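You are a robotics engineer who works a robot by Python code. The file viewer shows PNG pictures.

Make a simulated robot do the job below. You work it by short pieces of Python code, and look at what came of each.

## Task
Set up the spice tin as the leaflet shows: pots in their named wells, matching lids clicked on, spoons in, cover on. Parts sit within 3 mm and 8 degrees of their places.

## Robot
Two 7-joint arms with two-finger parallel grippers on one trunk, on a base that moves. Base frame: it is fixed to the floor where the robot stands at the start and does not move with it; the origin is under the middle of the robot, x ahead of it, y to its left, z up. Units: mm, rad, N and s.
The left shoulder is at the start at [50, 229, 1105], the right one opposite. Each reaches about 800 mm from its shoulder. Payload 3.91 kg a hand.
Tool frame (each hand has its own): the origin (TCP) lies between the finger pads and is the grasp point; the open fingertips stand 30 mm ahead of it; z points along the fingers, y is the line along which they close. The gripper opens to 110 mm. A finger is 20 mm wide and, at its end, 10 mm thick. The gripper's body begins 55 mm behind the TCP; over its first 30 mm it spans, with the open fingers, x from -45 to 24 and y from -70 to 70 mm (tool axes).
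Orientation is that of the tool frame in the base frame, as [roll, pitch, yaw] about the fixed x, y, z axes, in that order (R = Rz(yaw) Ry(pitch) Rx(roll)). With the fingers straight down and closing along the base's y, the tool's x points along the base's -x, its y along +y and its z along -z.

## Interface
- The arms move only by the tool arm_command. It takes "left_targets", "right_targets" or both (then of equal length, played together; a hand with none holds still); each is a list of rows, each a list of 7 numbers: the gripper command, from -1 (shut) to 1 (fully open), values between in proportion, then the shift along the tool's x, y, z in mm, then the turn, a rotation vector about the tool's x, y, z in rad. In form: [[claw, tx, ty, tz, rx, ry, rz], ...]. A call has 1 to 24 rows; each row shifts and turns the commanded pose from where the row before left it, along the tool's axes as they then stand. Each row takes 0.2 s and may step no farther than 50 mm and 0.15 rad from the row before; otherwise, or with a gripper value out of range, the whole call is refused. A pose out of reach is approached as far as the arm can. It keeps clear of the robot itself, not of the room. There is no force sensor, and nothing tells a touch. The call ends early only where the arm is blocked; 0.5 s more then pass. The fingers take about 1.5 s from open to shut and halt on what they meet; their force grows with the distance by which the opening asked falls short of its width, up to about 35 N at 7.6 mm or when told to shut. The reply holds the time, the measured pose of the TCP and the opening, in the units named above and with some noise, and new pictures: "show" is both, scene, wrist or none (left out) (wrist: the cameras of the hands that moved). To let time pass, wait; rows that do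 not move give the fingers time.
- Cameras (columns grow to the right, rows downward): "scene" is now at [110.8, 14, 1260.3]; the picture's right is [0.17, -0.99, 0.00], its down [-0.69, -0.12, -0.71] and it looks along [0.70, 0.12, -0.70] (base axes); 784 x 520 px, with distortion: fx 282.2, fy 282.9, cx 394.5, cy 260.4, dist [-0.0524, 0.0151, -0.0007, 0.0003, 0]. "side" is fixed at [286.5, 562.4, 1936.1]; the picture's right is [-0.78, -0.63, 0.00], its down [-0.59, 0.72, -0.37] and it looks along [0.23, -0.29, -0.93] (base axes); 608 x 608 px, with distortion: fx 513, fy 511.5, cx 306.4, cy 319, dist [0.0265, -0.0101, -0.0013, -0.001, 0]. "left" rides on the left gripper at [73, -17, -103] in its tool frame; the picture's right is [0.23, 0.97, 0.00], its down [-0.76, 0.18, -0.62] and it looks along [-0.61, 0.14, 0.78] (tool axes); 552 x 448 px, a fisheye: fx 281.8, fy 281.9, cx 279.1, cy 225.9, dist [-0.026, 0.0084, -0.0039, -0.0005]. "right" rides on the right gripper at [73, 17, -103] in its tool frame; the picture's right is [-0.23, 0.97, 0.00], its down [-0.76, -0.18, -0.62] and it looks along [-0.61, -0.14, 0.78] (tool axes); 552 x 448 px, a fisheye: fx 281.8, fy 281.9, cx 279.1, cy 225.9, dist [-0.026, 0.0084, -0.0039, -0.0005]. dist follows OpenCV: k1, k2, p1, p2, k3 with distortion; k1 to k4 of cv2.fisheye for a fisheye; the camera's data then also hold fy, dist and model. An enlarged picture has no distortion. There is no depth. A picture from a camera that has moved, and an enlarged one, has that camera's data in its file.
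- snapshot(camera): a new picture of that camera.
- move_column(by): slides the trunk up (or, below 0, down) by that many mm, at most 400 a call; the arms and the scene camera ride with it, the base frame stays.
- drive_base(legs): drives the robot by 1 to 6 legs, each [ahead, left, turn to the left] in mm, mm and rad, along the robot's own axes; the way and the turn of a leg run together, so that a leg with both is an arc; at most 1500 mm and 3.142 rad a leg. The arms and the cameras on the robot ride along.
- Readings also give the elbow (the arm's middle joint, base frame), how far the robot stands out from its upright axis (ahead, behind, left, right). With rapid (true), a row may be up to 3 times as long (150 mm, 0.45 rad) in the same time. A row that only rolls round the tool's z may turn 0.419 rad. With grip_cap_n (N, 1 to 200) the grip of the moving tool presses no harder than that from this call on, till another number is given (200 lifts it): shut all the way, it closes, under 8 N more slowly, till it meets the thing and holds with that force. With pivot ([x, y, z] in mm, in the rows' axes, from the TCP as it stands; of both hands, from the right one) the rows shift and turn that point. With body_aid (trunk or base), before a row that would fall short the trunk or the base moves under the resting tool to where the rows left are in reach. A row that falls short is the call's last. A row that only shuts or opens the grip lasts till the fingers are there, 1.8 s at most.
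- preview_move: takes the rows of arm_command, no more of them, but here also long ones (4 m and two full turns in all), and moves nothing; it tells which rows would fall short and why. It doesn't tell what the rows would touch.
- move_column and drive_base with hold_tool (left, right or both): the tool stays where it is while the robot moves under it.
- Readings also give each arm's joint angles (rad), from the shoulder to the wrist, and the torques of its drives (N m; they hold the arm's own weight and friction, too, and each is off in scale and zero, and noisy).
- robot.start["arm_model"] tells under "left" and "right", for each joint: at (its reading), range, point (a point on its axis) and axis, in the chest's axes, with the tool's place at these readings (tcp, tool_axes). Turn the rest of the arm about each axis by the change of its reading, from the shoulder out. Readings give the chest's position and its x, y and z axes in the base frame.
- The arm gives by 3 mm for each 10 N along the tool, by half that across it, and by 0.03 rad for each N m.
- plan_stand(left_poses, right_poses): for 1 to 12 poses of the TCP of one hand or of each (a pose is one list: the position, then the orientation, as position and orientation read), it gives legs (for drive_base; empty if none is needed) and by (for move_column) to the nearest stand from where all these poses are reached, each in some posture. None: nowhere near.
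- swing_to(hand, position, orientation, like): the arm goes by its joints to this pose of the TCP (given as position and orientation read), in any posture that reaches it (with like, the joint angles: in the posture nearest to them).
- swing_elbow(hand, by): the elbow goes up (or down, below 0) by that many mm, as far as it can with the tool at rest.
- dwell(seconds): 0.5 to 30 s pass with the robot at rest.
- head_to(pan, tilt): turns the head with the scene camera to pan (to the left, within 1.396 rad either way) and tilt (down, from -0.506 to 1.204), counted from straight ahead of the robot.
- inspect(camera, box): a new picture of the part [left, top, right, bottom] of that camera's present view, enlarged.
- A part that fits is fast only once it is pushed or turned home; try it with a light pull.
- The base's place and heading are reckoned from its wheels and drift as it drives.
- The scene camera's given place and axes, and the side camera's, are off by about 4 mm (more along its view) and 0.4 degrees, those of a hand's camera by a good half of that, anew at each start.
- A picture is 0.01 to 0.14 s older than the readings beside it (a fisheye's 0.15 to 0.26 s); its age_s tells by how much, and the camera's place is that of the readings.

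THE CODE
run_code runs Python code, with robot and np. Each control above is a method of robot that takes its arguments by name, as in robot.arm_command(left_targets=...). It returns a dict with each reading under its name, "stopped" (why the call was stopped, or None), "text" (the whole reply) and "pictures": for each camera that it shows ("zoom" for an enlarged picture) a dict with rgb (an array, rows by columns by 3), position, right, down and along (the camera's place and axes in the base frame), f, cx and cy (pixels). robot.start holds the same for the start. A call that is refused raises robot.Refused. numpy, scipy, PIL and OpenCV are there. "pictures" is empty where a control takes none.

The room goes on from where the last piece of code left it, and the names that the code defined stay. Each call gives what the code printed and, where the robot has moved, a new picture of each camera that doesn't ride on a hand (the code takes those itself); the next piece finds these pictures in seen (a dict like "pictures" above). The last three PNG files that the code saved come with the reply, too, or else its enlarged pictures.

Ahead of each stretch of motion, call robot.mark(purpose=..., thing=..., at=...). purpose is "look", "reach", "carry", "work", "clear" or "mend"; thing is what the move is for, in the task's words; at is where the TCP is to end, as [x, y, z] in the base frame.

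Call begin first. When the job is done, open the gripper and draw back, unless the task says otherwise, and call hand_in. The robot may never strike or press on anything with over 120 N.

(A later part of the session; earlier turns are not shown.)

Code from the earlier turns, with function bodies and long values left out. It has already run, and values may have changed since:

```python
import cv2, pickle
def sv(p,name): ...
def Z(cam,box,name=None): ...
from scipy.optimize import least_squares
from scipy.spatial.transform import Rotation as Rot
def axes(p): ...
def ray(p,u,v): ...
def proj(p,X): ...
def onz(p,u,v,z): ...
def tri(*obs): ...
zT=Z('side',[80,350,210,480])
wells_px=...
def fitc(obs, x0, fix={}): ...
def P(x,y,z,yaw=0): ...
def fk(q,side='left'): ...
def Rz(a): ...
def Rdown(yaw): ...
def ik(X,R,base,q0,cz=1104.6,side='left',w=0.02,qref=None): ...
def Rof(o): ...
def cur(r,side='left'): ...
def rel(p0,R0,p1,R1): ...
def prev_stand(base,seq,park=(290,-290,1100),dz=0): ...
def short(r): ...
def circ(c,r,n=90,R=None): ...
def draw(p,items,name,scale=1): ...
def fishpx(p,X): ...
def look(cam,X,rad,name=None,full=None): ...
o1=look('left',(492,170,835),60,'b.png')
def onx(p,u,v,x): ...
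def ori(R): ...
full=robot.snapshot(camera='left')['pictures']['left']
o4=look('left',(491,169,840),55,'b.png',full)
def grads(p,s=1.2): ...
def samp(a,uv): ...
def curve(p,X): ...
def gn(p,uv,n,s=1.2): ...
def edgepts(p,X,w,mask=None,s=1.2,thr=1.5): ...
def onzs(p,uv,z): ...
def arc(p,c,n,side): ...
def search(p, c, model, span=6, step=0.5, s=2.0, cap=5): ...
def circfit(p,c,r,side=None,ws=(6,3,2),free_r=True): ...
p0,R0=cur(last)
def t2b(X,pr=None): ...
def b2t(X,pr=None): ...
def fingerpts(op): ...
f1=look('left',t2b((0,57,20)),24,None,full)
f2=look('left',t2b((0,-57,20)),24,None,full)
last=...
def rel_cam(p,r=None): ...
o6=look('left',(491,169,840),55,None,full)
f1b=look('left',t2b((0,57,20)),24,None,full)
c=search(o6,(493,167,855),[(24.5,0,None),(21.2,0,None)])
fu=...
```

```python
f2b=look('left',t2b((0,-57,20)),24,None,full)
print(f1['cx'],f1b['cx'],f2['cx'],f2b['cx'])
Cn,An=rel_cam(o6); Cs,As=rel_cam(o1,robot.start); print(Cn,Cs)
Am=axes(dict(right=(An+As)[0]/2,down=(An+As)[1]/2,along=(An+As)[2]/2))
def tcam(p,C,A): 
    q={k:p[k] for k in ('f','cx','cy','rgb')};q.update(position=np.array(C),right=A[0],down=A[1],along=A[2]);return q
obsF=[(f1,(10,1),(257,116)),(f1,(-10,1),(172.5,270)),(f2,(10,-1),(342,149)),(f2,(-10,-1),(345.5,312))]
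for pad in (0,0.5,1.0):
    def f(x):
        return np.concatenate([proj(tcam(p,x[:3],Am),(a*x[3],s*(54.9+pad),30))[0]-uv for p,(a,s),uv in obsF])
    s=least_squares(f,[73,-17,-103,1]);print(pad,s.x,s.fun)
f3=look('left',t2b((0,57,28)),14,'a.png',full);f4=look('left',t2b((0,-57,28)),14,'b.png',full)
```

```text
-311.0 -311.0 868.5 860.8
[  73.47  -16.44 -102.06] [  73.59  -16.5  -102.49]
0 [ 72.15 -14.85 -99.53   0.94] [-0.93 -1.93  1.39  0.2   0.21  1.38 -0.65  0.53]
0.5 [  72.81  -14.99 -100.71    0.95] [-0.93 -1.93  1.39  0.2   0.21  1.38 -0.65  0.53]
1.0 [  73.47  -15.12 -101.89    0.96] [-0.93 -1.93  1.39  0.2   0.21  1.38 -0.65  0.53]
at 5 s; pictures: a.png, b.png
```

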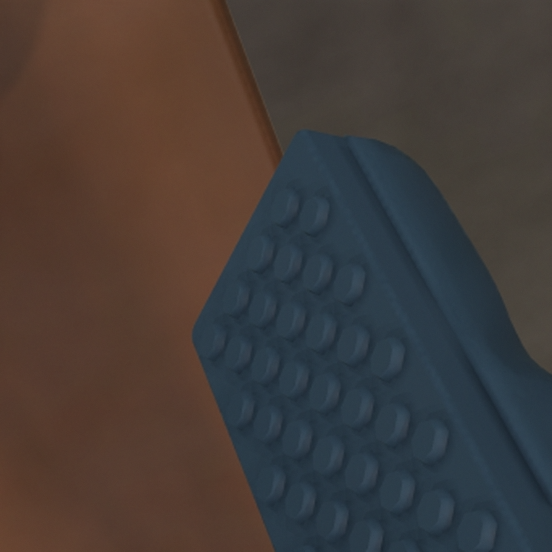

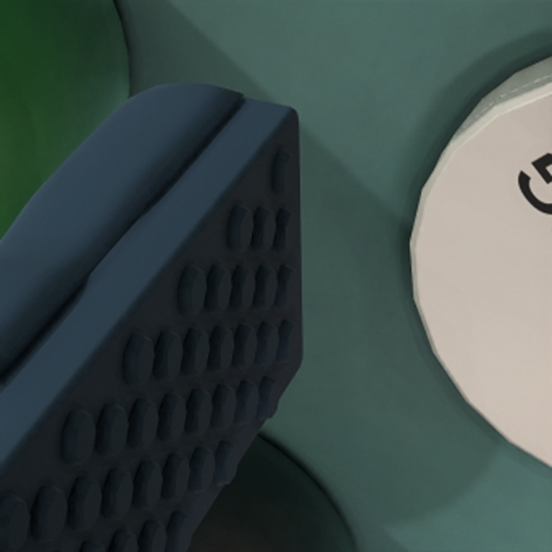

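```python
from scipy.spatial.transform import Slerp
CMD={'left':[np.array([491,169,950.]),Rdown(np.radians(45)),110.],'right':[*cur(last,'right'),110.]}
def yawof(R): return np.degrees(np.arctan2(-R[1,0],-R[0,0]))
YAW={'left':45.,'right':0.}
def plan(wps,side='left',rc=35,start=None,ease=True):
    """wps: dicts p,yaw(deg),op(mm),v(mm/row), rc; returns list of (p,yaw,op)"""
    p0,y0,o0=start if start else (CMD[side][0],YAW[side],CMD[side][2])
    K=[np.r_[p0,y0,o0,45.]];RC=[0]
    for w in wps:
        k=K[-1];K.append(np.r_[w.get('p',k[:3]),w.get('yaw',k[3]),w.get('op',k[4]),w.get('v',46.)]);RC.append(w.get('rc',rc))
    D=[K[0][:5]];V=[]
    def add(a,v):
        D.append(a);V.append(v)
    for i in range(1,len(K)):
        a,b=K[i-1][:5],K[i][:5];L=np.linalg.norm((b-a)[:3])
        if i<len(K)-1 and RC[i]>0 and L>1:
            c=K[i+1][:5];L2=np.linalg.norm((c-b)[:3]);r_=min(RC[i],L*.5 if i>1 else L*.9,L2*.5 if i<len(K)-2 else L2*.9)
            e=b+(a-b)*r_/L;g=b+(c-b)*r_/max(L2,1e-6);s0=D[-1].copy()
            for t in np.linspace(0,1,41)[1:]: add(s0+(e-s0)*t,K[i][5])
            for t in np.linspace(0,1,21)[1:]: add((1-t)**2*e+2*t*(1-t)*b+t*t*g,(1-t)*K[i][5]+t*K[i+1][5])
        else:
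            s0=D[-1].copy()
            for t in np.linspace(0,1,41)[1:]: add(s0+(b-s0)*t,K[i][5])
    D=np.array(D);d=np.diff(D,axis=0);V=np.array(V);dl=np.linalg.norm(d[:,:3],axis=1)
    if ease:
        s=np.cumsum(dl)-dl/2;V=np.minimum(V,np.sqrt(2*22*np.minimum(s,dl.sum()-s)+30))
    cost=np.maximum.reduce([dl/V,np.abs(np.radians(d[:,3]))/.145,np.abs(d[:,4])/14])+1e-9
    S=np.r_[0,np.cumsum(cost)];N=max(1,int(np.ceil(S[-1]-1e-6)))
    return [np.array([np.interp(t,S,D[:,j]) for j in range(5)]) for t in np.linspace(0,S[-1],N+1)[1:]]
TILT={'left':np.eye(3),'right':np.eye(3)}
def torows(pl,side='left'):
    p,R=CMD[side][:2];rows=[]
    for k in pl:
        R1=Rdown(np.radians(k[3]))@TILT[side];rows.append([float(np.clip(k[4]/55-1,-1,1))]+[float(v) for v in rel(p,R,k[:3],R1)]);p,R=k[:3],R1
    return rows,p,R
def pv(pl):
    rows=torows(pl)[0]
    if len(rows)>24:
        idx=np.unique(np.linspace(0,len(pl)-1,24).round().astype(int));rows=torows([pl[i] for i in idx])[0]
    return robot.preview_move(left_targets=rows)['text']
def run(pl,plr=None,check=True,**kw):
    global last
    if check:
        t=pv(pl)
        if 'every row' not in t: raise Exception(t)
    n=len(pl);ch=int(np.ceil(n/24));sz=int(np.ceil(n/ch))
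    for i in range(0,n,sz):
        part=pl[i:i+sz];rows,p,R=torows(part);a=dict(left_targets=rows)
        if plr is not None: rr_,pr_,Rr_=torows(plr[i:i+sz],'right');a['right_targets']=rr_
        last=robot.arm_command(**a,**kw)
        CMD['left']=[p,R,part[-1][4]];YAW['left']=part[-1][3]
        if plr is not None: CMD['right']=[pr_,Rr_,110.]
        if last['stopped']: print('STOPPED',last['stopped'],last['text']);raise Exception('stopped')
    st(n);return last
def st(n=''):
    p,R=cur(last);print('rows',n,'t',last['clock'],'pos',p,'err',p-CMD['left'][0],'rot',np.round(Rot.from_matrix(CMD['left'][1].T@R).as_rotvec()*1000,1),'op',last['left_opening'],'q',np.array(last['left_joint angles']),'el',np.array(last['left_elbow']).round(),'chest',last['chest position'])
def settle(s=.5):
    global last
    last=robot.dwell(seconds=s)
pl=plan([dict(p=(497,167,900),op=76,v=18),dict(p=(497,167,860),v=12)],rc=10);n=len(pl);print(n)
pr=CMD['right'][0];plr=[np.r_[pr+(np.array([290,-290,1101])-pr)*(.5-.5*np.cos(np.pi*t)),0,110] for t in np.linspace(0,1,10)[1:]]
pl=pl+[pl[-1]]*(9-n) if n<9 else pl;plr=plr+[plr[-1]]*(len(pl)-9)
run(pl,plr)
fu=robot.snapshot(camera='left')['pictures']['left'];print(rel_cam(fu)[0])
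settle();st();fu=robot.snapshot(camera='left')['pictures']['left'];print(rel_cam(fu)[0]);sv(fu,'a.png')
o7=look('left',(497,167,838),52,'b.png',fu);r7=last
```

```text
7
rows 9 t 7.5 pos [495.7 168.  859.6] err [-1.3  1.  -0.4] rot [-0.6  1.   0.8] op 76.4 q [ 1.37  0.64 -1.46  1.6  -1.73  1.56 -1.41] el [ 303.  399. 1052.] chest [-0.4, 1.1, 1106.6]
[  73.27  -16.76 -101.54]
rows  t 8.0 pos [495.8 168.  859.8] err [-1.2  1.  -0.2] rot [-0.6  1.   0.8] op 76.4 q [ 1.37  0.64 -1.46  1.6  -1.73  1.56 -1.41] el [ 303.  399. 1052.] chest [-0.4, 1.0, 1106.6]
[  73.27  -16.76 -101.54]
at 8 s; pictures: scene, side, a.png, b.png
```

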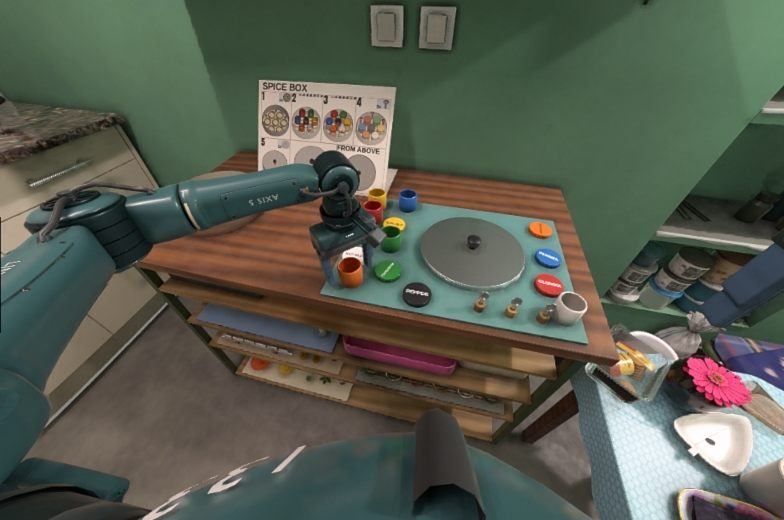

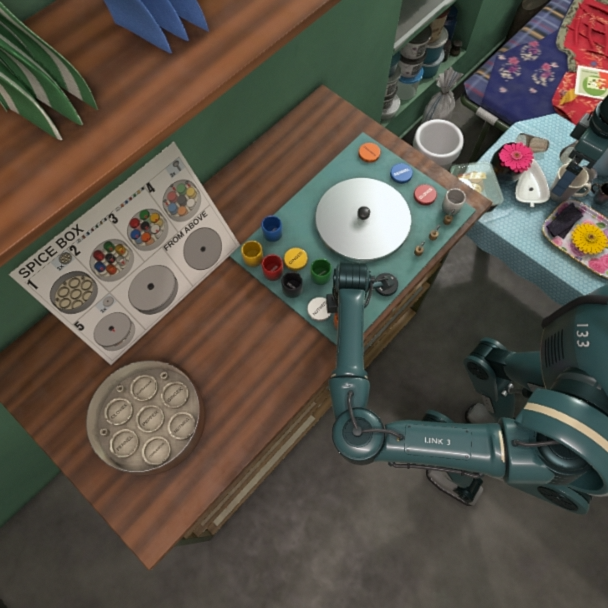

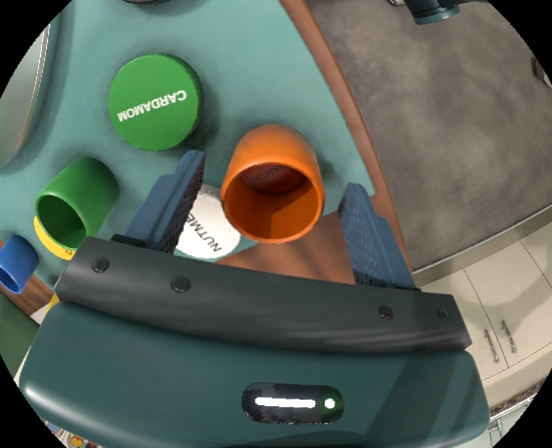

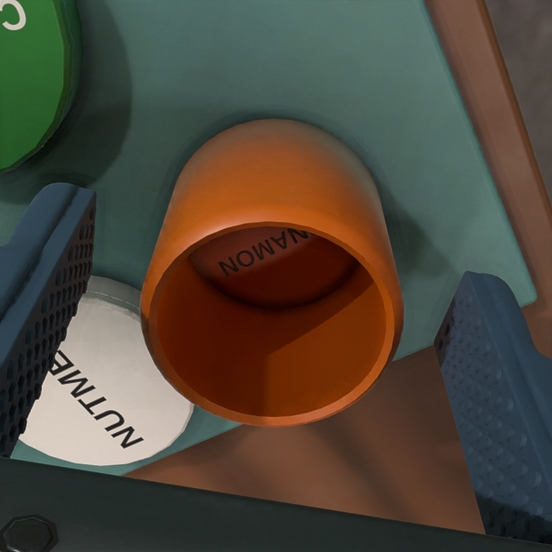

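```python
CM=np.array([73.4,-15.1,-101.9])
CG=np.array([73.45,-16.55,-102.0])
def wcam(p,r=None,mode='avg'):
    """hand camera in base frame with my own mount correction"""
    P_,R_=cur(r or last)
    A1=Am@R_.T;C1=P_+R_@CM
    A2=axes(p);R2=A2.T@Am;C2=np.array(p['position'])+R2@(CM-CG)
    if mode=='tcp': C,A=C1,A1
    elif mode=='cam': C,A=C2,A2
    else: C=(C1+C2)/2;A=axes(dict(right=(A1+A2)[0]/2,down=(A1+A2)[1]/2,along=(A1+A2)[2]/2))
    q=dict(p);q.update(position=C,right=A[0],down=A[1],along=A[2]);q['tcp']=(C-(A.T@Am)@CM,A.T@Am);return q
r6=dict(left_position=[490.7,169.7,950.0],left_orientation=[-3.139,0.0,-2.356])
w6=wcam(o6,r6);w7=wcam(o7,r7);w1=wcam(o1,robot.start)
obs={}
for nm,p in (('w1',w1),('w6',w6),('w7',w7)):
    c=search(p,(496,167,852),[(24.7,0,('far',0)),(21.4,0,None)])
    a=circfit(p,c,24.7,('far',-.2));b=circfit(p,c,21.4,('far',-.3));print(nm,a[0],round(a[1],2),len(a[2]),round(a[3],2),'|',b[0],round(b[1],2),len(b[2]),round(b[3],2));obs[nm]=(p,a[2],b[2])
print(fitc([(obs[k][0],obs[k][2]) for k in ('w6','w7')],[496,167,852,21]),fitc([(obs[k][0],obs[k][1]) for k in ('w6','w7')],[496,167,852,24]))
print(fitc([(obs[k][0],obs[k][2]) for k in ('w1','w6','w7')],[496,167,852,21]))
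draw(w7,[(obs['w7'][1],(0,255,0)),(obs['w7'][2],(0,255,255))],'a.png',2)
l7=wcam(look('left',(528,97,815),45,'b.png',fu),r7)
print(w7['tcp'][0])
```

```text
w1 [495.46 166.56 852.  ] 24.61 98 0.07 | [495.9  166.48 852.  ] 21.4 107 0.06
w6 [496.85 166.9  852.  ] 24.77 102 0.06 | [497.16 167.34 852.  ] 21.51 108 0.05
w7 [496.45 166.9  852.  ] 24.58 84 0.08 | [496.7  167.25 852.  ] 21.56 107 0.05
(array([497.08, 167.51, 851.47,  21.63]), np.float64(0.1421759003711612)) (array([497.01, 167.35, 850.9 ,  24.86]), np.float64(0.1713330720099087))
(array([496.54, 166.98, 851.97,  21.66]), np.float64(0.4761393090442352))
[495.9  167.95 859.53]
at 8 s; pictures: a.png, b.png
```

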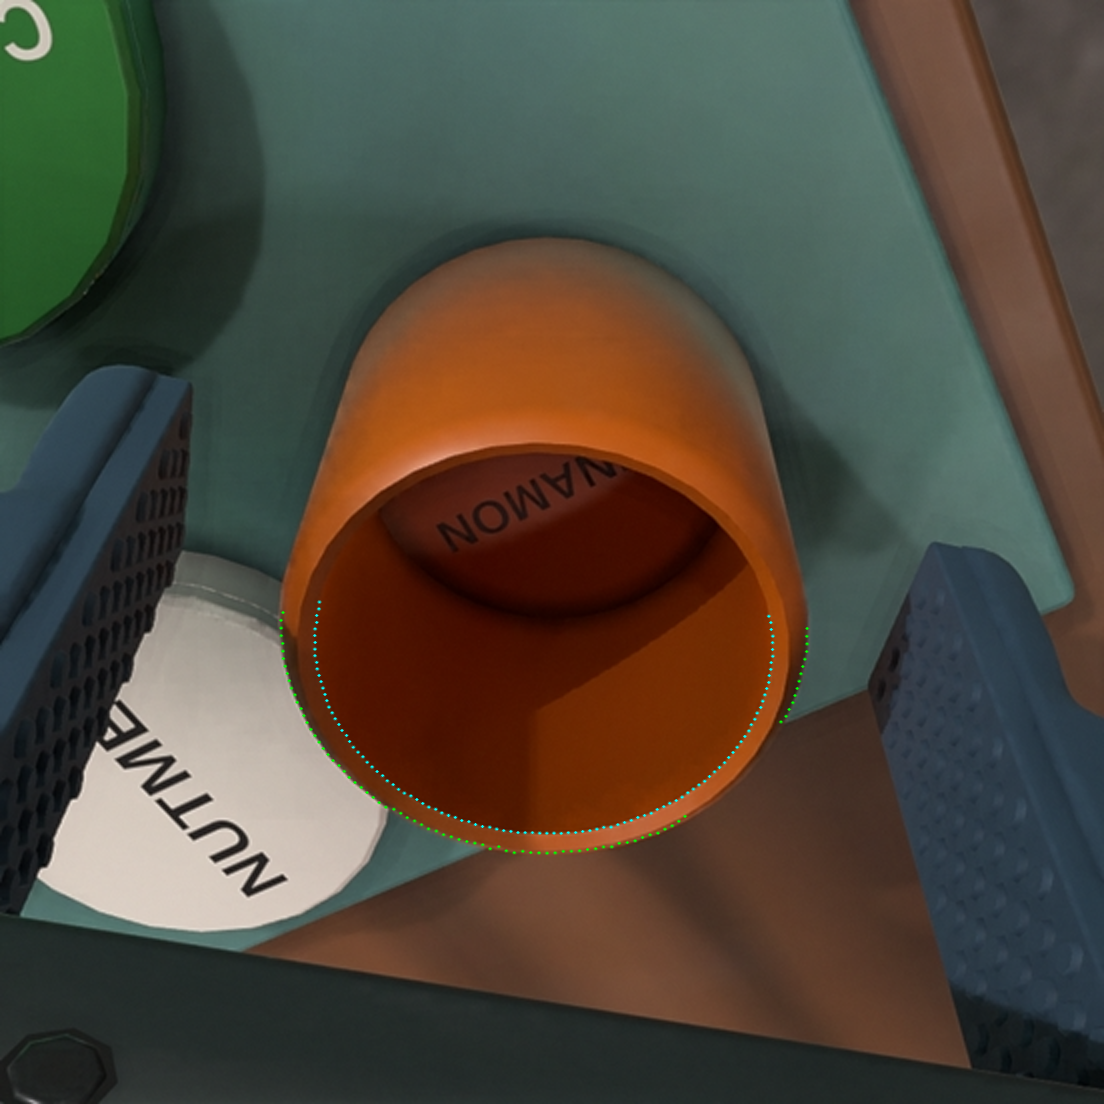

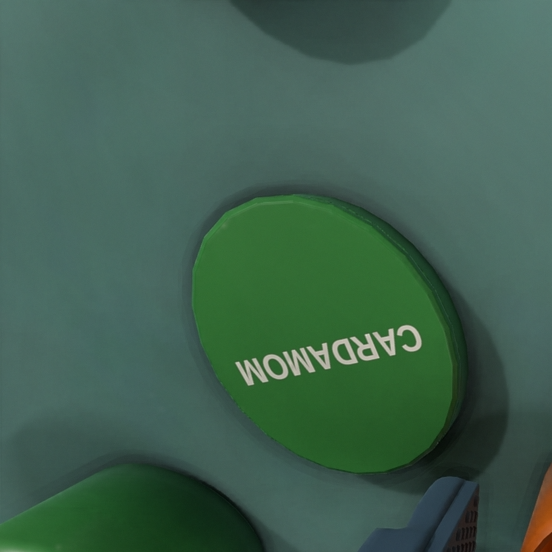

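```python
def hitcyl(p,u,v,c,r):
    o,d=ray(p,u,v);a=d[0]**2+d[1]**2;m=o[:2]-np.array(c)[:2];b=m@d[:2];cc=m@m-r*r
    t=(-b-np.sqrt(b*b-a*cc))/a;return o+d*t
print(hitcyl(w7,273,118.5,(496.7,167.1),25),hitcyl(w6,250,143,(497,167.2),25))
def grip(op,cap=None,dp=None):
    global last
    rows=[]
    if dp is not None:
        p1=CMD['left'][0]+dp;rows.append([float(CMD['left'][2]/55-1)]+[float(v) for v in rel(CMD['left'][0],CMD['left'][1],p1,CMD['left'][1])]);CMD['left'][0]=p1
    rows.append([float(op/55-1),0,0,0,0,0,0])
    kw={} if cap is None else dict(grip_cap_n=cap)
    last=robot.arm_command(left_targets=rows,**kw);CMD['left'][2]=op;st()
grip(0,25,np.array([.9,-.75,0]))
fu=robot.snapshot(camera='left')['pictures']['left']
w8=wcam(look('left',(497,167,838),52,'a.png',fu))
c=search(w8,(496,167,851.3),[(24.8,0,('far',0)),(21.6,0,None)]);b=circfit(w8,c,21.6,('far',-.3));print(b[:2],b2t(b[0],w8['tcp']))
robot.mark(purpose='carry',thing='cinnamon pot',at=[620,653,862])
run(plan([dict(p=(497,167,965),v=40)]))
fu=robot.snapshot(camera='left')['pictures']['left']
w9=wcam(look('left',t2b((0,0,22)),52,'b.png',fu))
c=search(w9,t2b((0,0,8.3),w9['tcp']),[(24.8,0,('far',0)),(21.6,0,None)]);b=circfit(w9,c,21.6,('far',-.3));print(b[:2],b2t(b[0],w9['tcp']))
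```

```text
[483.51 145.86 807.14] [483.53 146.14 808.7 ]
rows  t 9.5 pos [497.6 167.1 859.8] err [-0.3   0.85 -0.2 ] rot [-0.6  1.   0.8] op 47.3 q [ 1.37  0.64 -1.46  1.59 -1.73  1.56 -1.41] el [ 307.  399. 1058.] chest [-0.4, 1.0, 1106.6]
(array([498.2 , 167.15, 851.3 ]), np.float64(21.79595177493689)) [-0.6   0.05  8.88]
rows 4 t 10.8 pos [497.9 166.5 964.7] err [ 0.9 -0.5 -0.3] rot [-0.6  1.   0.8] op 47.3 q [ 1.53  0.64 -1.37  1.6  -1.59  1.75 -1.4 ] el [ 311.  397. 1098.] chest [-0.4, 1.0, 1106.6]
(array([497.18, 167.01, 955.92]), np.float64(21.689167702041882)) [-0.21 -0.02  8.3 ]
at 11 s; pictures: scene, side, a.png, b.png
```

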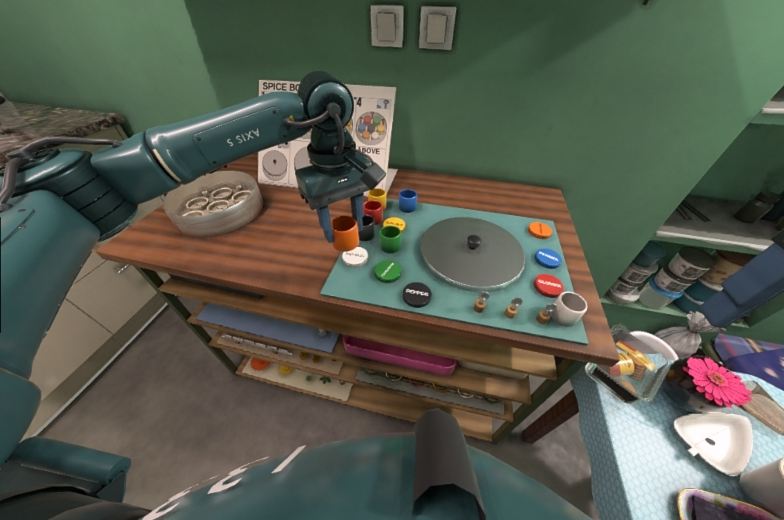

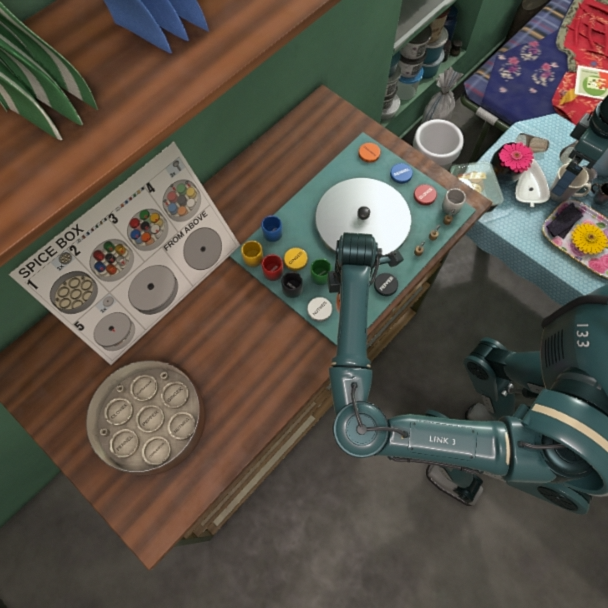

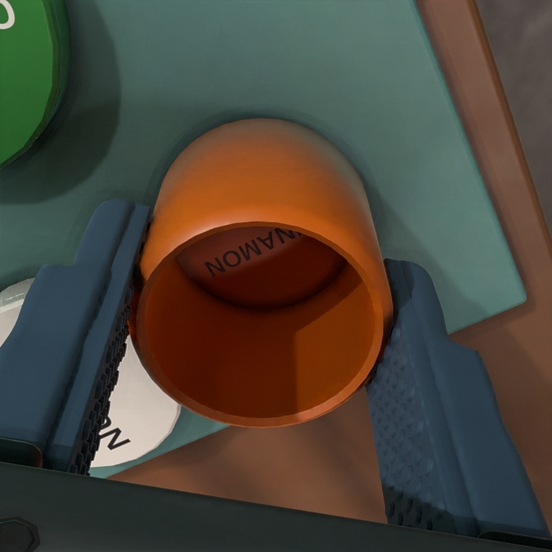

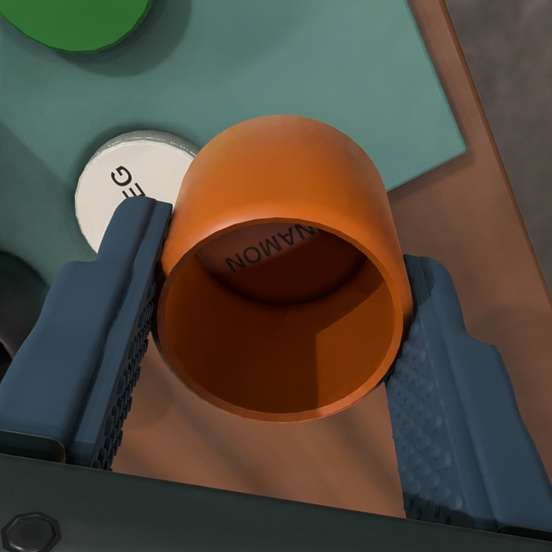

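```python
def drive_to(x,y,h):
    global last
    x0,y0,h0=last['robot x, y, heading'];th=h-h0
    d=Rz(-(h0+th/2))@np.array([x-x0,y-y0,0])/np.sinc(th/2/np.pi)
    pb={s:(Rz(-h0)@(CMD[s][0]-[x0,y0,0]),Rz(-h0)@CMD[s][1]) for s in CMD}
    last=robot.drive_base(legs=[[float(d[0]),float(d[1]),float(th)]])
    x1,y1,h1=last['robot x, y, heading']
    for s in CMD:
        CMD[s][0]=Rz(h1)@pb[s][0]+[x1,y1,0];CMD[s][1]=Rz(h1)@pb[s][1];YAW[s]+=np.degrees(h1-h0)
    print(last['stopped'],last['robot x, y, heading'],last['stands out']);st()
drive_to(150,170,np.radians(-43))
print(last['text'])
```

```text
None [154.1, 169.2, -0.763] [553.0, 295.0, 465.0, 584.0]
rows  t 13.4 pos [626.5 -53.3 964.2] err [-0.17  0.63 -0.8 ] rot [-1.6  2.   0.8] op 47.3 q [ 1.53  0.64 -1.37  1.6  -1.59  1.75 -1.4 ] el [ 655.  239. 1104.] chest [153.8, 170.3, 1106.4]
clock: 13.4
left_position: [626.5, -53.3, 964.2]
left_orientation: [3.14, -0.002, -3.124]
left_opening: 47.3
left_joint angles: [1.534, 0.635, -1.367, 1.599, -1.593, 1.752, -1.398]
left_joint torques: [9.16, 0.75, 6.08, 0.46, 0.02, -0.09, 0.01]
left_elbow: [654.9, 238.9, 1103.6]
right_position: [160.0, -240.0, 1100.2]
right_orientation: [3.14, 0.002, 2.376]
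right_opening: 109.7
right_joint angles: [1.979, 1.269, -1.295, 2.215, -1.035, 2.005, -2.056]
right_joint torques: [6.84, -4.17, 3.82, -3.78, 0.08, 0.05, -0.01]
right_elbow: [-100.4, -307.3, 1156.6]
trunk travel left (down, up): [-326.0, 177.0]
robot x, y, heading: [154.1, 169.2, -0.763]
stands out: [553.0, 295.0, 465.0, 584.0]
chest position: [153.8, 170.3, 1106.4]
chest axes: [[0.7203, -0.6936, 0.0001], [0.6936, 0.7203, 0.0002], [-0.0001, -0.0001, 1.0]]
head pan, tilt: [0.169, 0.775]
at 13 s; pictures: scene, side
```

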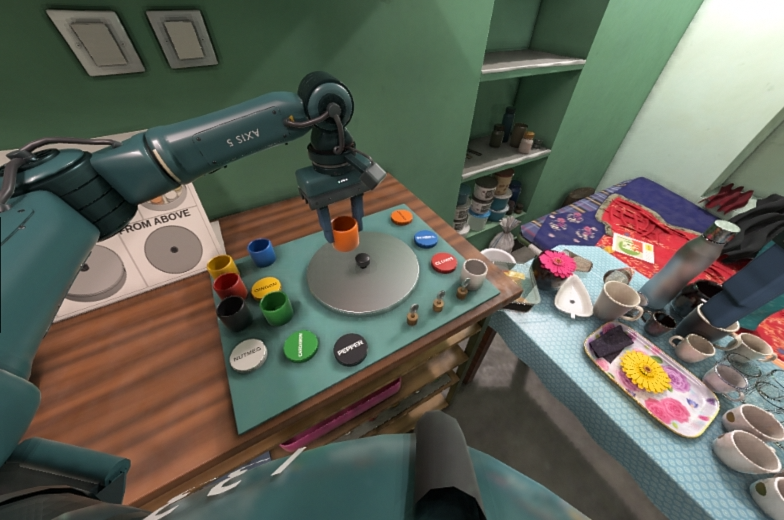

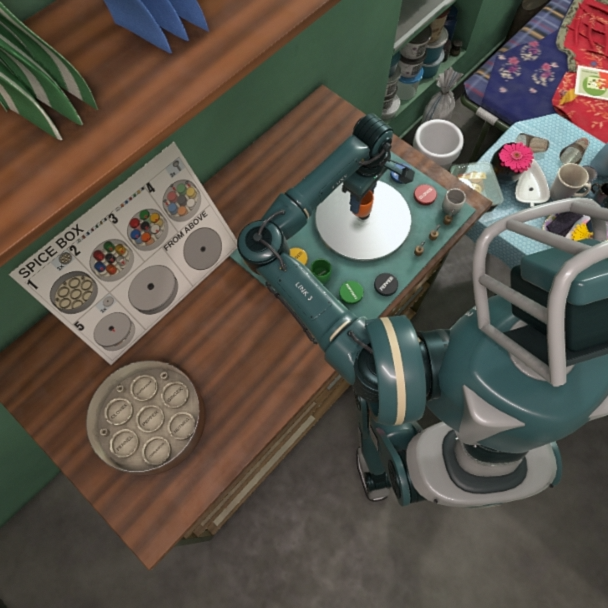

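```python
pl=plan([dict(p=(680,300,965),yaw=55,rc=200),dict(p=(623,651,945),yaw=108)]);print(len(pl),pv(pl))
run(pl);settle()
fu=robot.snapshot(camera='left')['pictures']['left'];sv(fu,'a.png');print(rel_cam(fu)[0])
t1=wcam(look('left',(670,615,825),115,'b.png',fu))
```

```text
17 every row is in reach
rows 17 t 17.1 pos [624.7 651.3 945.2] err [1.7 0.3 0.2] rot [-2.6  5.   1.4] op 47.3 q [ 1.51  2.48 -1.5   1.63 -1.51  1.6  -1.33] el [ 325.  612. 1128.] chest [152.6, 170.6, 1109.3]
[  72.5   -15.86 -101.01]
at 18 s; pictures: scene, side, a.png, b.png
```

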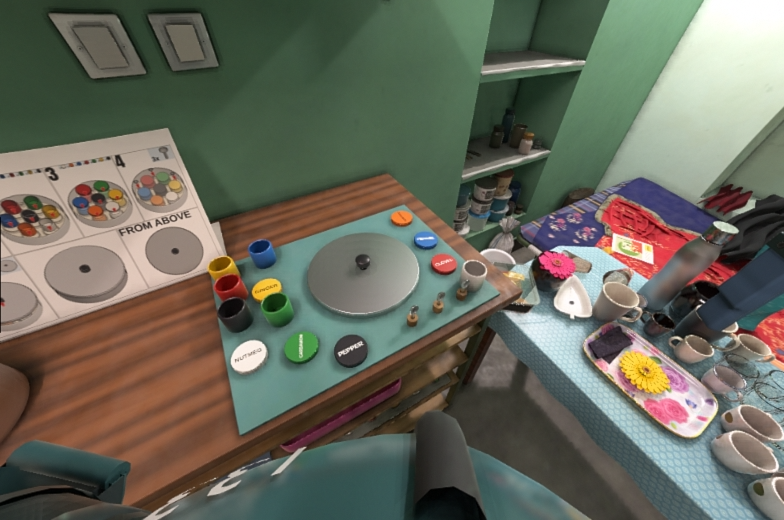

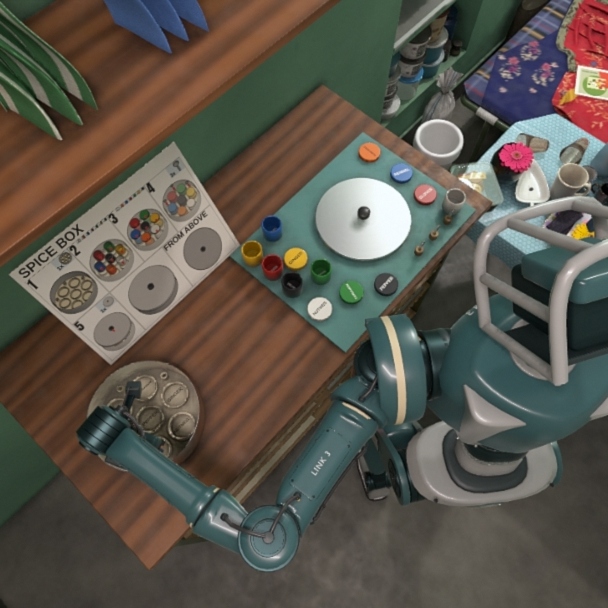

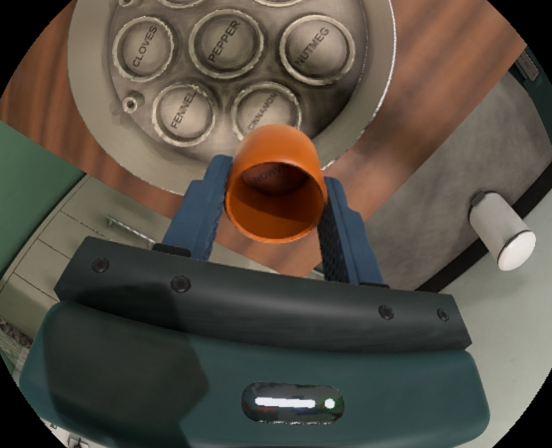

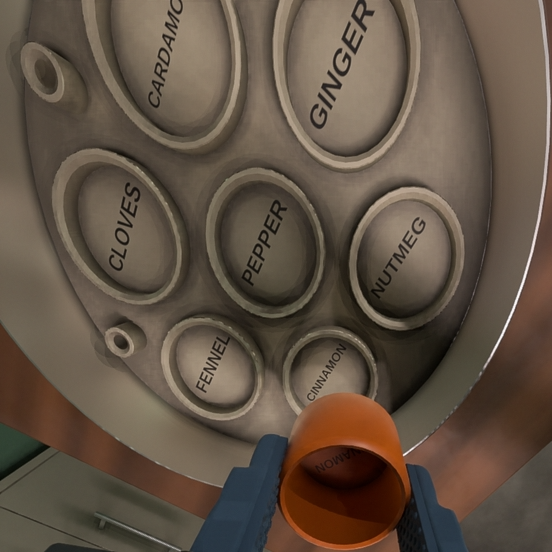

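```python
W0={k:onz(zT,*v,821) for k,v in wells_px.items()}
WS={}
for k,v in W0.items():
    c=search(zT,v,[(25.5,0,None),(29.5,0,None)],span=2,step=.25)
    a=circfit(zT,c,25.5,ws=(3,2));b=circfit(zT,c,29.6,ws=(3,2));WS[k]=a[0];print(k,a[0],round(a[1],2),b[0],round(b[1],2))
cen=np.mean(list(WS.values()),0);print(cen,{k:(round(np.linalg.norm(v-cen),2),round(np.degrees(np.arctan2(*(v-cen)[1::-1])),2)) for k,v in WS.items()})
t2=wcam(look('left',(630,640,830),58,'a.png',fu));t3=wcam(look('left',(680,612,821),45,'b.png',fu))
for k,uv in dict(pepper=(265,241),cloves=(120,226),nutmeg=(407,256),fennel=(212,367),cinnamon=(331,374)).items():
    c=search(t1,onz(t1,*uv,821),[(25.5,0,None),(29.5,0,None)],span=3,step=.25,s=1.2)
    a=circfit(t1,c,25.5,ws=(2,1.5));b=circfit(t1,c,29.6,ws=(2,1.5));print(k,a[0],round(a[1],2),b[0],round(b[1],2))
```

```text
pepper [680.79 614.32 821.  ] 25.53 [681.36 614.37 821.  ] 29.49
cardamom [739.76 574.98 821.  ] 25.99 [741.   574.72 821.  ] 29.46
ginger [676.22 542.82 821.  ] 25.57 [676.88 542.82 821.  ] 29.41
nutmeg [616.66 582.46 821.  ] 25.54 [617.27 582.5  821.  ] 29.37
cinnamon [621.17 653.99 821.  ] 25.53 [621.8  653.97 821.  ] 29.45
fennel [685.3  685.86 821.  ] 25.51 [685.86 685.89 821.  ] 29.42
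cloves [744.24 646.21 821.  ] 26.0 [745.45 646.23 821.  ] 29.46
[680.59 614.38 821.  ] {'pepper': (np.float64(0.21), np.float64(-15.61)), 'cardamom': (np.float64(71.08), np.float64(-33.66)), 'ginger': (np.float64(71.69), np.float64(-93.5)), 'nutmeg': (np.float64(71.45), np.float64(-153.47)), 'cinnamon': (np.float64(71.41), np.float64(146.31)), 'fennel': (np.float64(71.64), np.float64(86.23)), 'cloves': (np.float64(71.16), np.float64(26.57))}
pepper [695.13 608.93 821.  ] 25.11 [695.29 609.14 821.  ] 29.23
cloves [757.91 639.58 821.  ] 25.66 [759.1  640.19 821.  ] 29.16
nutmeg [631.78 577.92 821.  ] 25.06 [631.48 578.06 821.  ] 29.22
fennel [699.96 679.14 821.  ] 25.15 [700.2  679.88 821.  ] 29.18
cinnamon [635.72 647.87 821.  ] 25.99 [636.76 647.47 821.  ] 29.0
at 18 s; pictures: a.png, b.png
```

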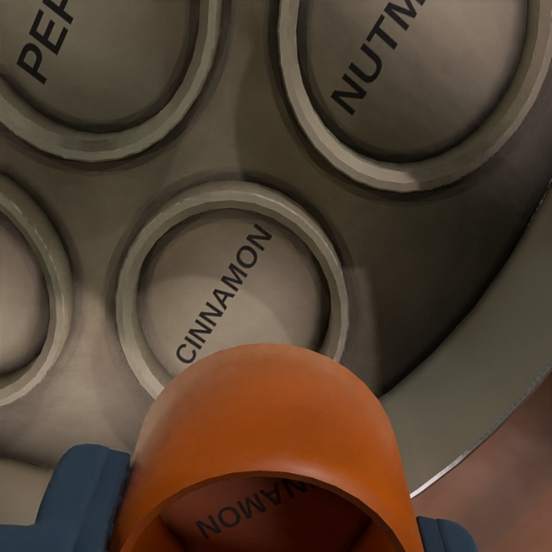

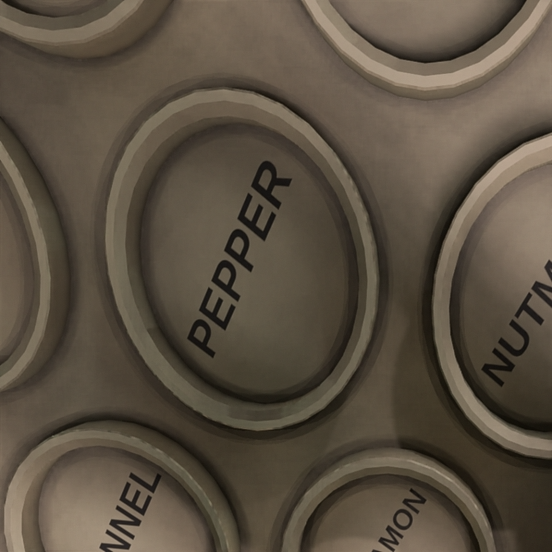

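```python
WAZ=dict(cloves=30,fennel=90,cinnamon=150,nutmeg=210,ginger=270,cardamom=330)
SP=71.7
def well(T,k):
    if k=='pepper': return np.array(T[:3],float)
    a=np.radians(WAZ[k]+T[3]);return np.array([T[0]+SP*np.cos(a),T[1]+SP*np.sin(a),T[2]])
def fittin(ps,T,names,free=(0,1,2,3),ws=(5,3,2),rr=29.5,verbose=True):
    T=np.array(T,float);free=list(free)
    for w in ws:
        ob=[(p,k,edgepts(p,circ(well(T,k),rr,120),w*p['f']/900)) for p in ps for k in names]
        def f(x):
            t=T.copy();t[free]=x;o=[]
            for p,k,pts in ob:
                if len(pts): X=onzs(p,pts,t[2]);o.append(np.hypot(*(X[:,:2]-well(t,k)[:2]).T)-rr)
            return np.concatenate(o)
        s=least_squares(f,T[free],loss='cauchy',f_scale=.2);T[free]=s.x
    if verbose: print('tin',T,'n',len(s.fun),'med',np.median(np.abs(s.fun)).round(2))
    return T
ALL=['pepper']+list(WAZ)
T=fittin([t1,t2,t3],[696,609,819,-3.5],ALL)
for rr in (29.2,29.8): fittin([t1,t2,t3],T,ALL,rr=rr)
draw(t3,[(circ(well(T,k),29.5),(0,255,0)) for k in ALL]+[(circ(well(T,'pepper')-[0,0,11],25.7),(0,255,255)),(circ(well(T,'pepper')-[0,0,3],25.7),(255,0,255))],'a.png',2)
print(well(T,'cinnamon'))
w=well(T,'cinnamon')
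run(plan([dict(p=(w[0],w[1],925),v=20,rc=10),dict(p=(w[0],w[1],879),v=14)]));settle()
fu=robot.snapshot(camera='left')['pictures']['left'];print(rel_cam(fu)[0])
t4=wcam(look('left',w+[0,0,18],52,'b.png',fu));t5=wcam(look('left',(675,625,819),75,'c.png',fu))
```

```text
tin [695.58 609.35 818.78  -3.98] n 1166 med 0.1
tin [695.47 609.51 819.4   -4.07] n 874 med 0.12
tin [695.52 609.28 818.15  -3.89] n 749 med 0.13
[636.12 649.42 818.78]
rows 5 t 19.0 pos [637.1 649.7 878.7] err [ 0.98  0.28 -0.3 ] rot [-1.6  5.   2.4] op 47.3 q [ 1.58  2.42 -1.69  1.59 -1.58  1.46 -1.32] el [ 344.  613. 1102.] chest [153.9, 170.6, 1108.2]
[  71.95  -15.16 -101.57]
at 19 s; pictures: scene, side, a.png, b.png, c.png
```

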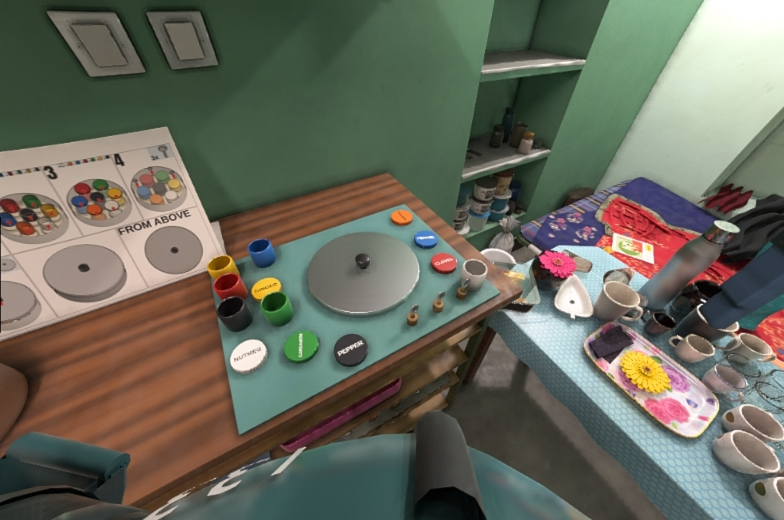

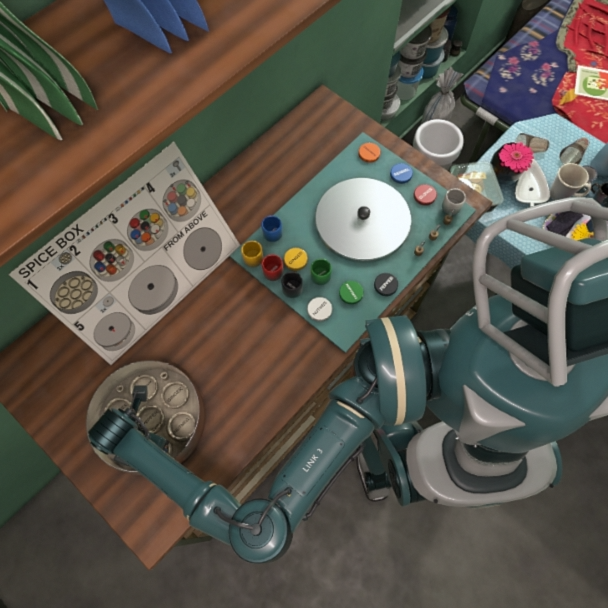

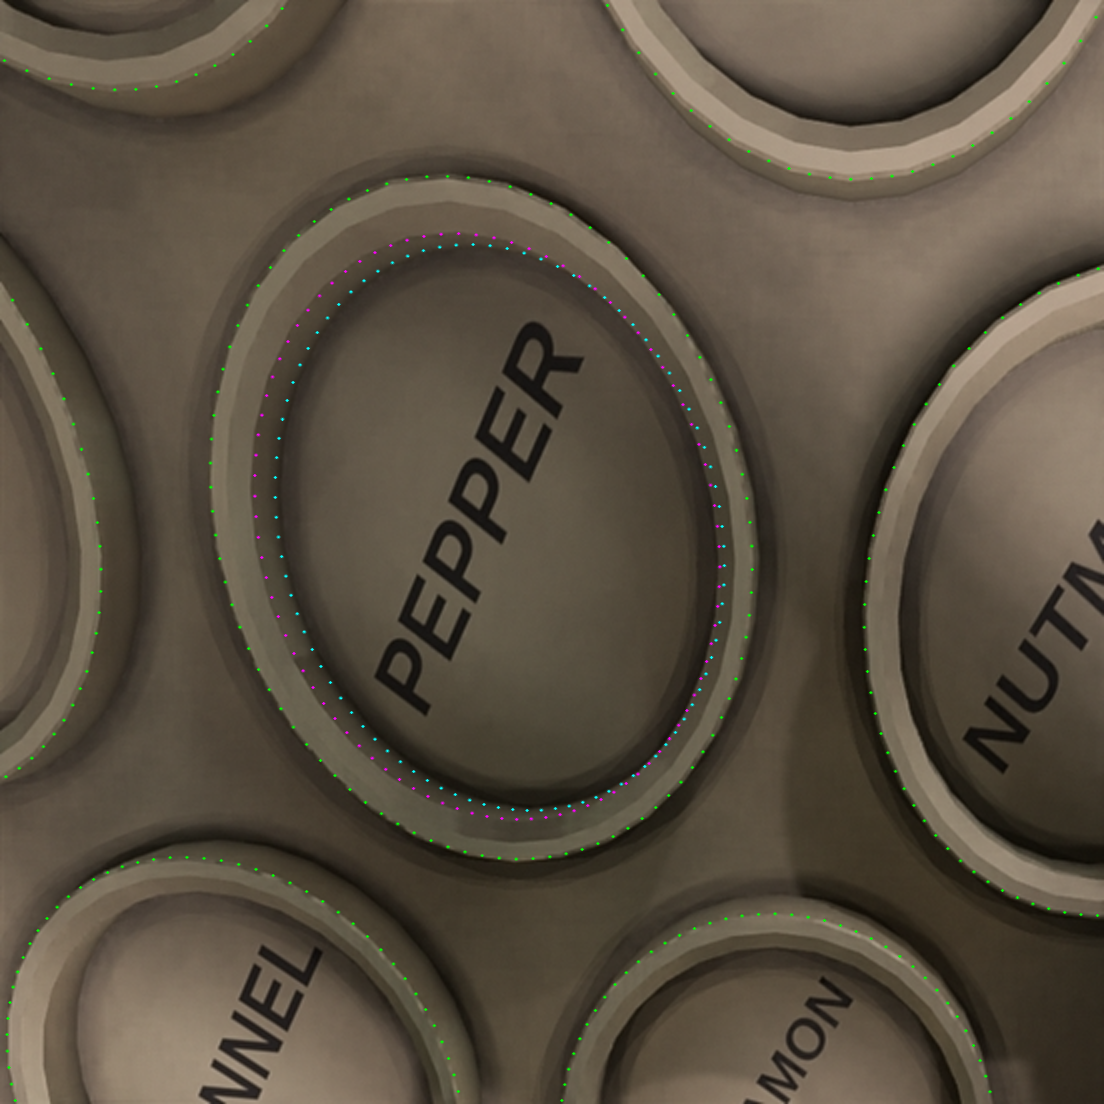

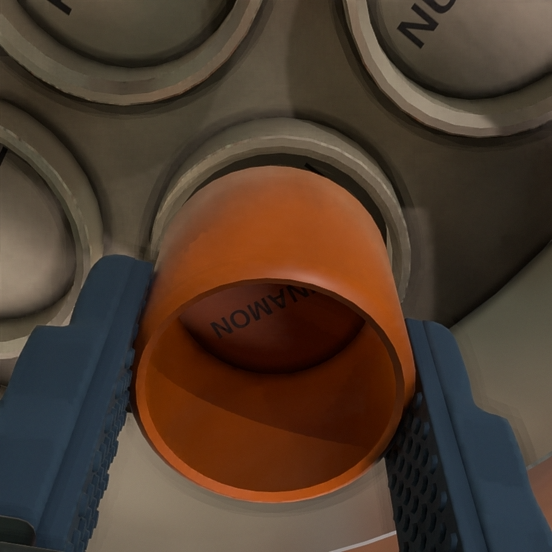

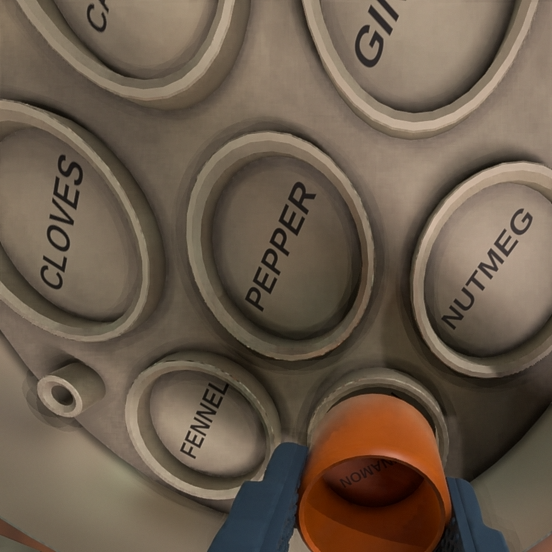

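```python
def heldpot(p,zt=8.5):
    """pot rim in the tool frame, from a wcam picture"""
    c=search(p,t2b((0,0,zt),p['tcp']),[(24.9,0,('far',0)),(21.65,0,None)],span=4)
    b=circfit(p,c,21.65,('far',-.3),ws=(4,2,2))
    k=21.65/b[1];cc=p['position']+(b[0]-p['position'])*k
    return b2t(cc,p['tcp'])
T2=fittin([t4,t5],T,ALL)
h=heldpot(t4);print(h, t4['tcp'][0])
bot=t2b(h+[0,0,44.5],t4['tcp']);print(bot,well(T2,'cinnamon'),well(T2,'cinnamon')-bot)
for nm,dz,r_ in (('floor',-12,25.7),):
    draw(t5,[(circ(well(T2,k),29.5),(0,255,0)) for k in ALL]+[(circ(well(T2,k)+[0,0,dz],r_),(0,255,255)) for k in ALL]+[(circ(bot,25),(255,0,255))],'a.png',2)
```

```text
tin [695.85 609.44 817.67  -3.94] n 285 med 0.12
[ 0.06 -0.08  7.98] [635.97 650.22 878.81]
[636.05 649.93 826.33] [636.36 649.47 817.67] [ 0.32 -0.46 -8.66]
at 19 s; pictures: a.png
```

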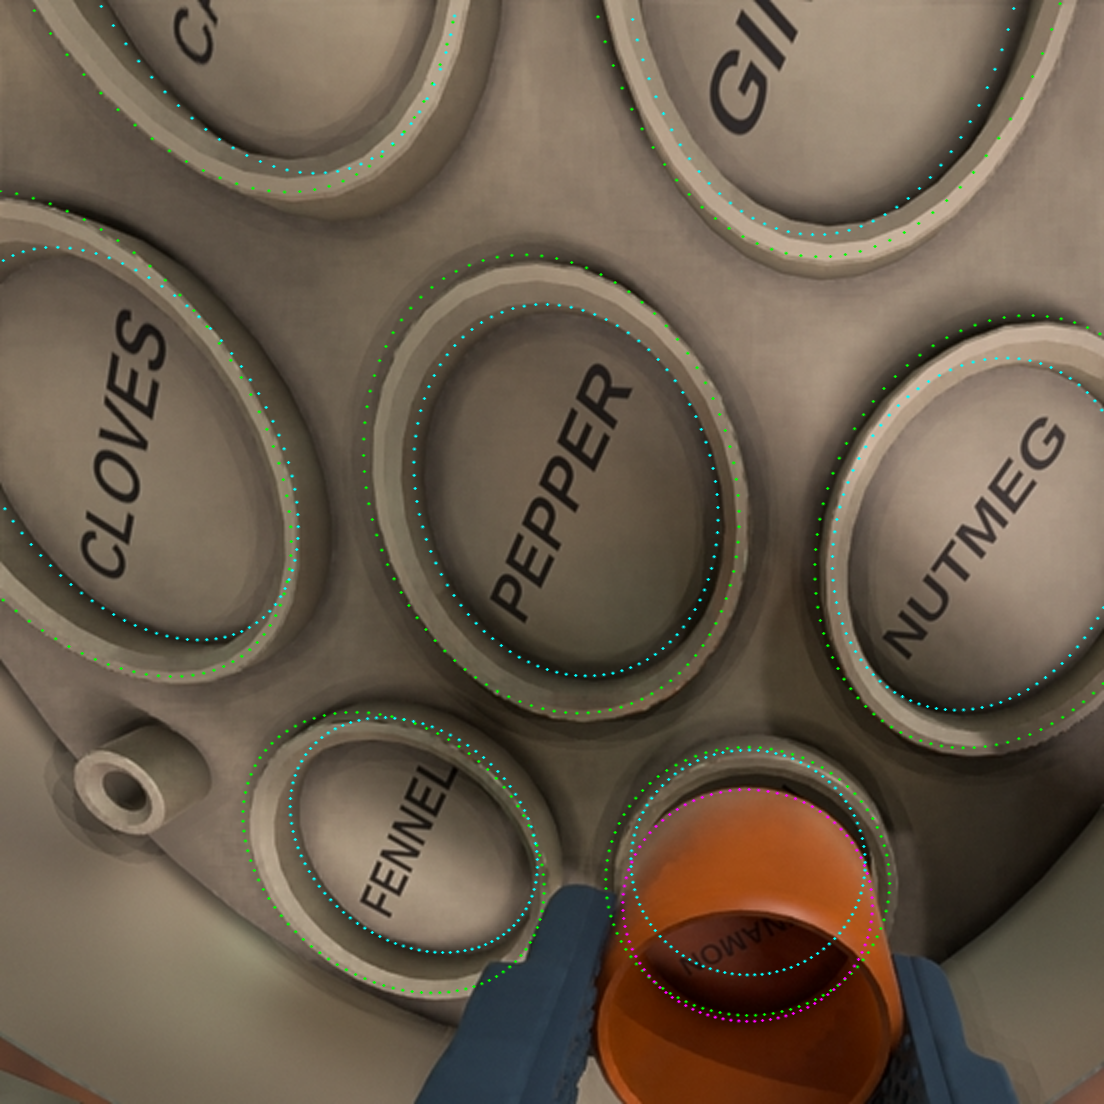

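```python
def edgemm(p,c,r,wmm,n=120,side=None,thr=1.0,R=None,mask=None):
    X=circ(c,r,n,R);c=np.array(c,float);u=(X-c)/r;d=np.linspace(-wmm,wmm,41)
    U=proj(p,(X[:,None]+d[None,:,None]*u[:,None]).reshape(-1,3)).reshape(n,len(d),2);uv,nn=curve(p,X)
    G=gn(p,U,np.repeat(nn[:,None],len(d),1),1.2)
    pk=np.zeros_like(G,bool);pk[:,1:-1]=(G[:,1:-1]>=G[:,2:])&(G[:,1:-1]>G[:,:-2])
    S=np.where(pk,np.minimum(G,8)*np.exp(-.5*(d/(wmm*.8))**2)+.01*G,0);i=S.argmax(1);a=np.arange(n)
    H,W=p['rgb'].shape[:2]
    ok=(S[a,i]>0)&(G[a,i]>thr)&(uv[:,0]>3)&(uv[:,0]<W-4)&(uv[:,1]>3)&(uv[:,1]<H-4)&arc(p,c,n,side)&(((X-p['position'])@axes(p)[2])>5)
    if mask is not None: ok&=mask
    return U[a,i][ok]
def coarse(ps,circs,span=3,step=.3,zs=(0,),s=1.5,cap=4):
    g=np.arange(-span,span+.01,step);D=np.array([(a,b,z) for a in g for b in g for z in zs]);S=np.zeros(len(D))
    for p in ps:
        for c,r,side in circs:
            X=circ(c,r,48);uv,n=curve(p,X);H,W=p['rgb'].shape[:2]
            m=arc(p,c,48,side)&(uv[:,0]>15)&(uv[:,0]<W-15)&(uv[:,1]>15)&(uv[:,1]<H-15)&(((X-p['position'])@axes(p)[2])>5)
            if not m.any(): continue
            U=proj(p,(X[m][None]+D[:,None]).reshape(-1,3)).reshape(len(D),-1,2)
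            S+=np.minimum(gn(p,U,np.repeat(n[m][None],len(D),0),s),cap).sum(1)
    return D[S.argmax()]
def fitcircs(ps,fn,x0,free,ws=(.8,.5,.4),fs=.15):
    """fn(x)-> list of (centre,r,side)"""
    x=np.array(x0,float);free=list(free)
    for w in ws:
        ob=[(p,i,edgemm(p,c,r,w,side=sd)) for p in ps for i,(c,r,sd) in enumerate(fn(x))]
        def f(y):
            t=x.copy();t[free]=y;L=fn(t);o=[]
            for p,i,pts in ob:
                if len(pts): c,r,_=L[i];X=onzs(p,pts,c[2]);o.append(np.hypot(*(X[:,:2]-c[:2]).T)-r)
            return np.concatenate(o)
        s=least_squares(f,x[free],loss='cauchy',f_scale=fs);x[free]=s.x
    return x,len(s.fun),float(np.median(np.abs(s.fun)).round(3))
def tinc(names,ri=25.7,dz=-3.):
    return lambda t:[(well(t,k),29.5,None) for k in names]+[(well(t,k)+[0,0,t[5] if len(t)>4 else dz],t[4] if len(t)>4 else ri,None) for k in names]
print(fitcircs([t1,t2,t3],tinc(ALL),list(T)+[25.7,-3],range(6)))
d=coarse([t4,t5],tinc(ALL)(T),zs=(-2,-1,0,1,2));print(d)
T2,n,m=fitcircs([t4,t5],tinc(ALL),list(T+np.r_[d,0])+[25.7,-3],range(6));print(T2,n,m)
print(well(T2,'cinnamon')-bot)
draw(t5,[(circ(c,r),(0,255,0)) for c,r,_ in tinc(ALL)(T2)]+[(circ(well(T2,k)+[0,0,-12],25.7),(0,255,255)) for k in ALL]+[(circ(bot,25),(255,0,255))],'a.png',2)
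```

```text
(array([695.59, 609.35, 818.72,  -3.99,  25.56,  -1.39]), 2400, 0.081)
[-1.5 -0.   1. ]
[694.02 609.44 819.02  -3.96  25.56  -1.58] 1358 0.084
[-1.5  -0.44 -7.32]
at 19 s; pictures: a.png
```

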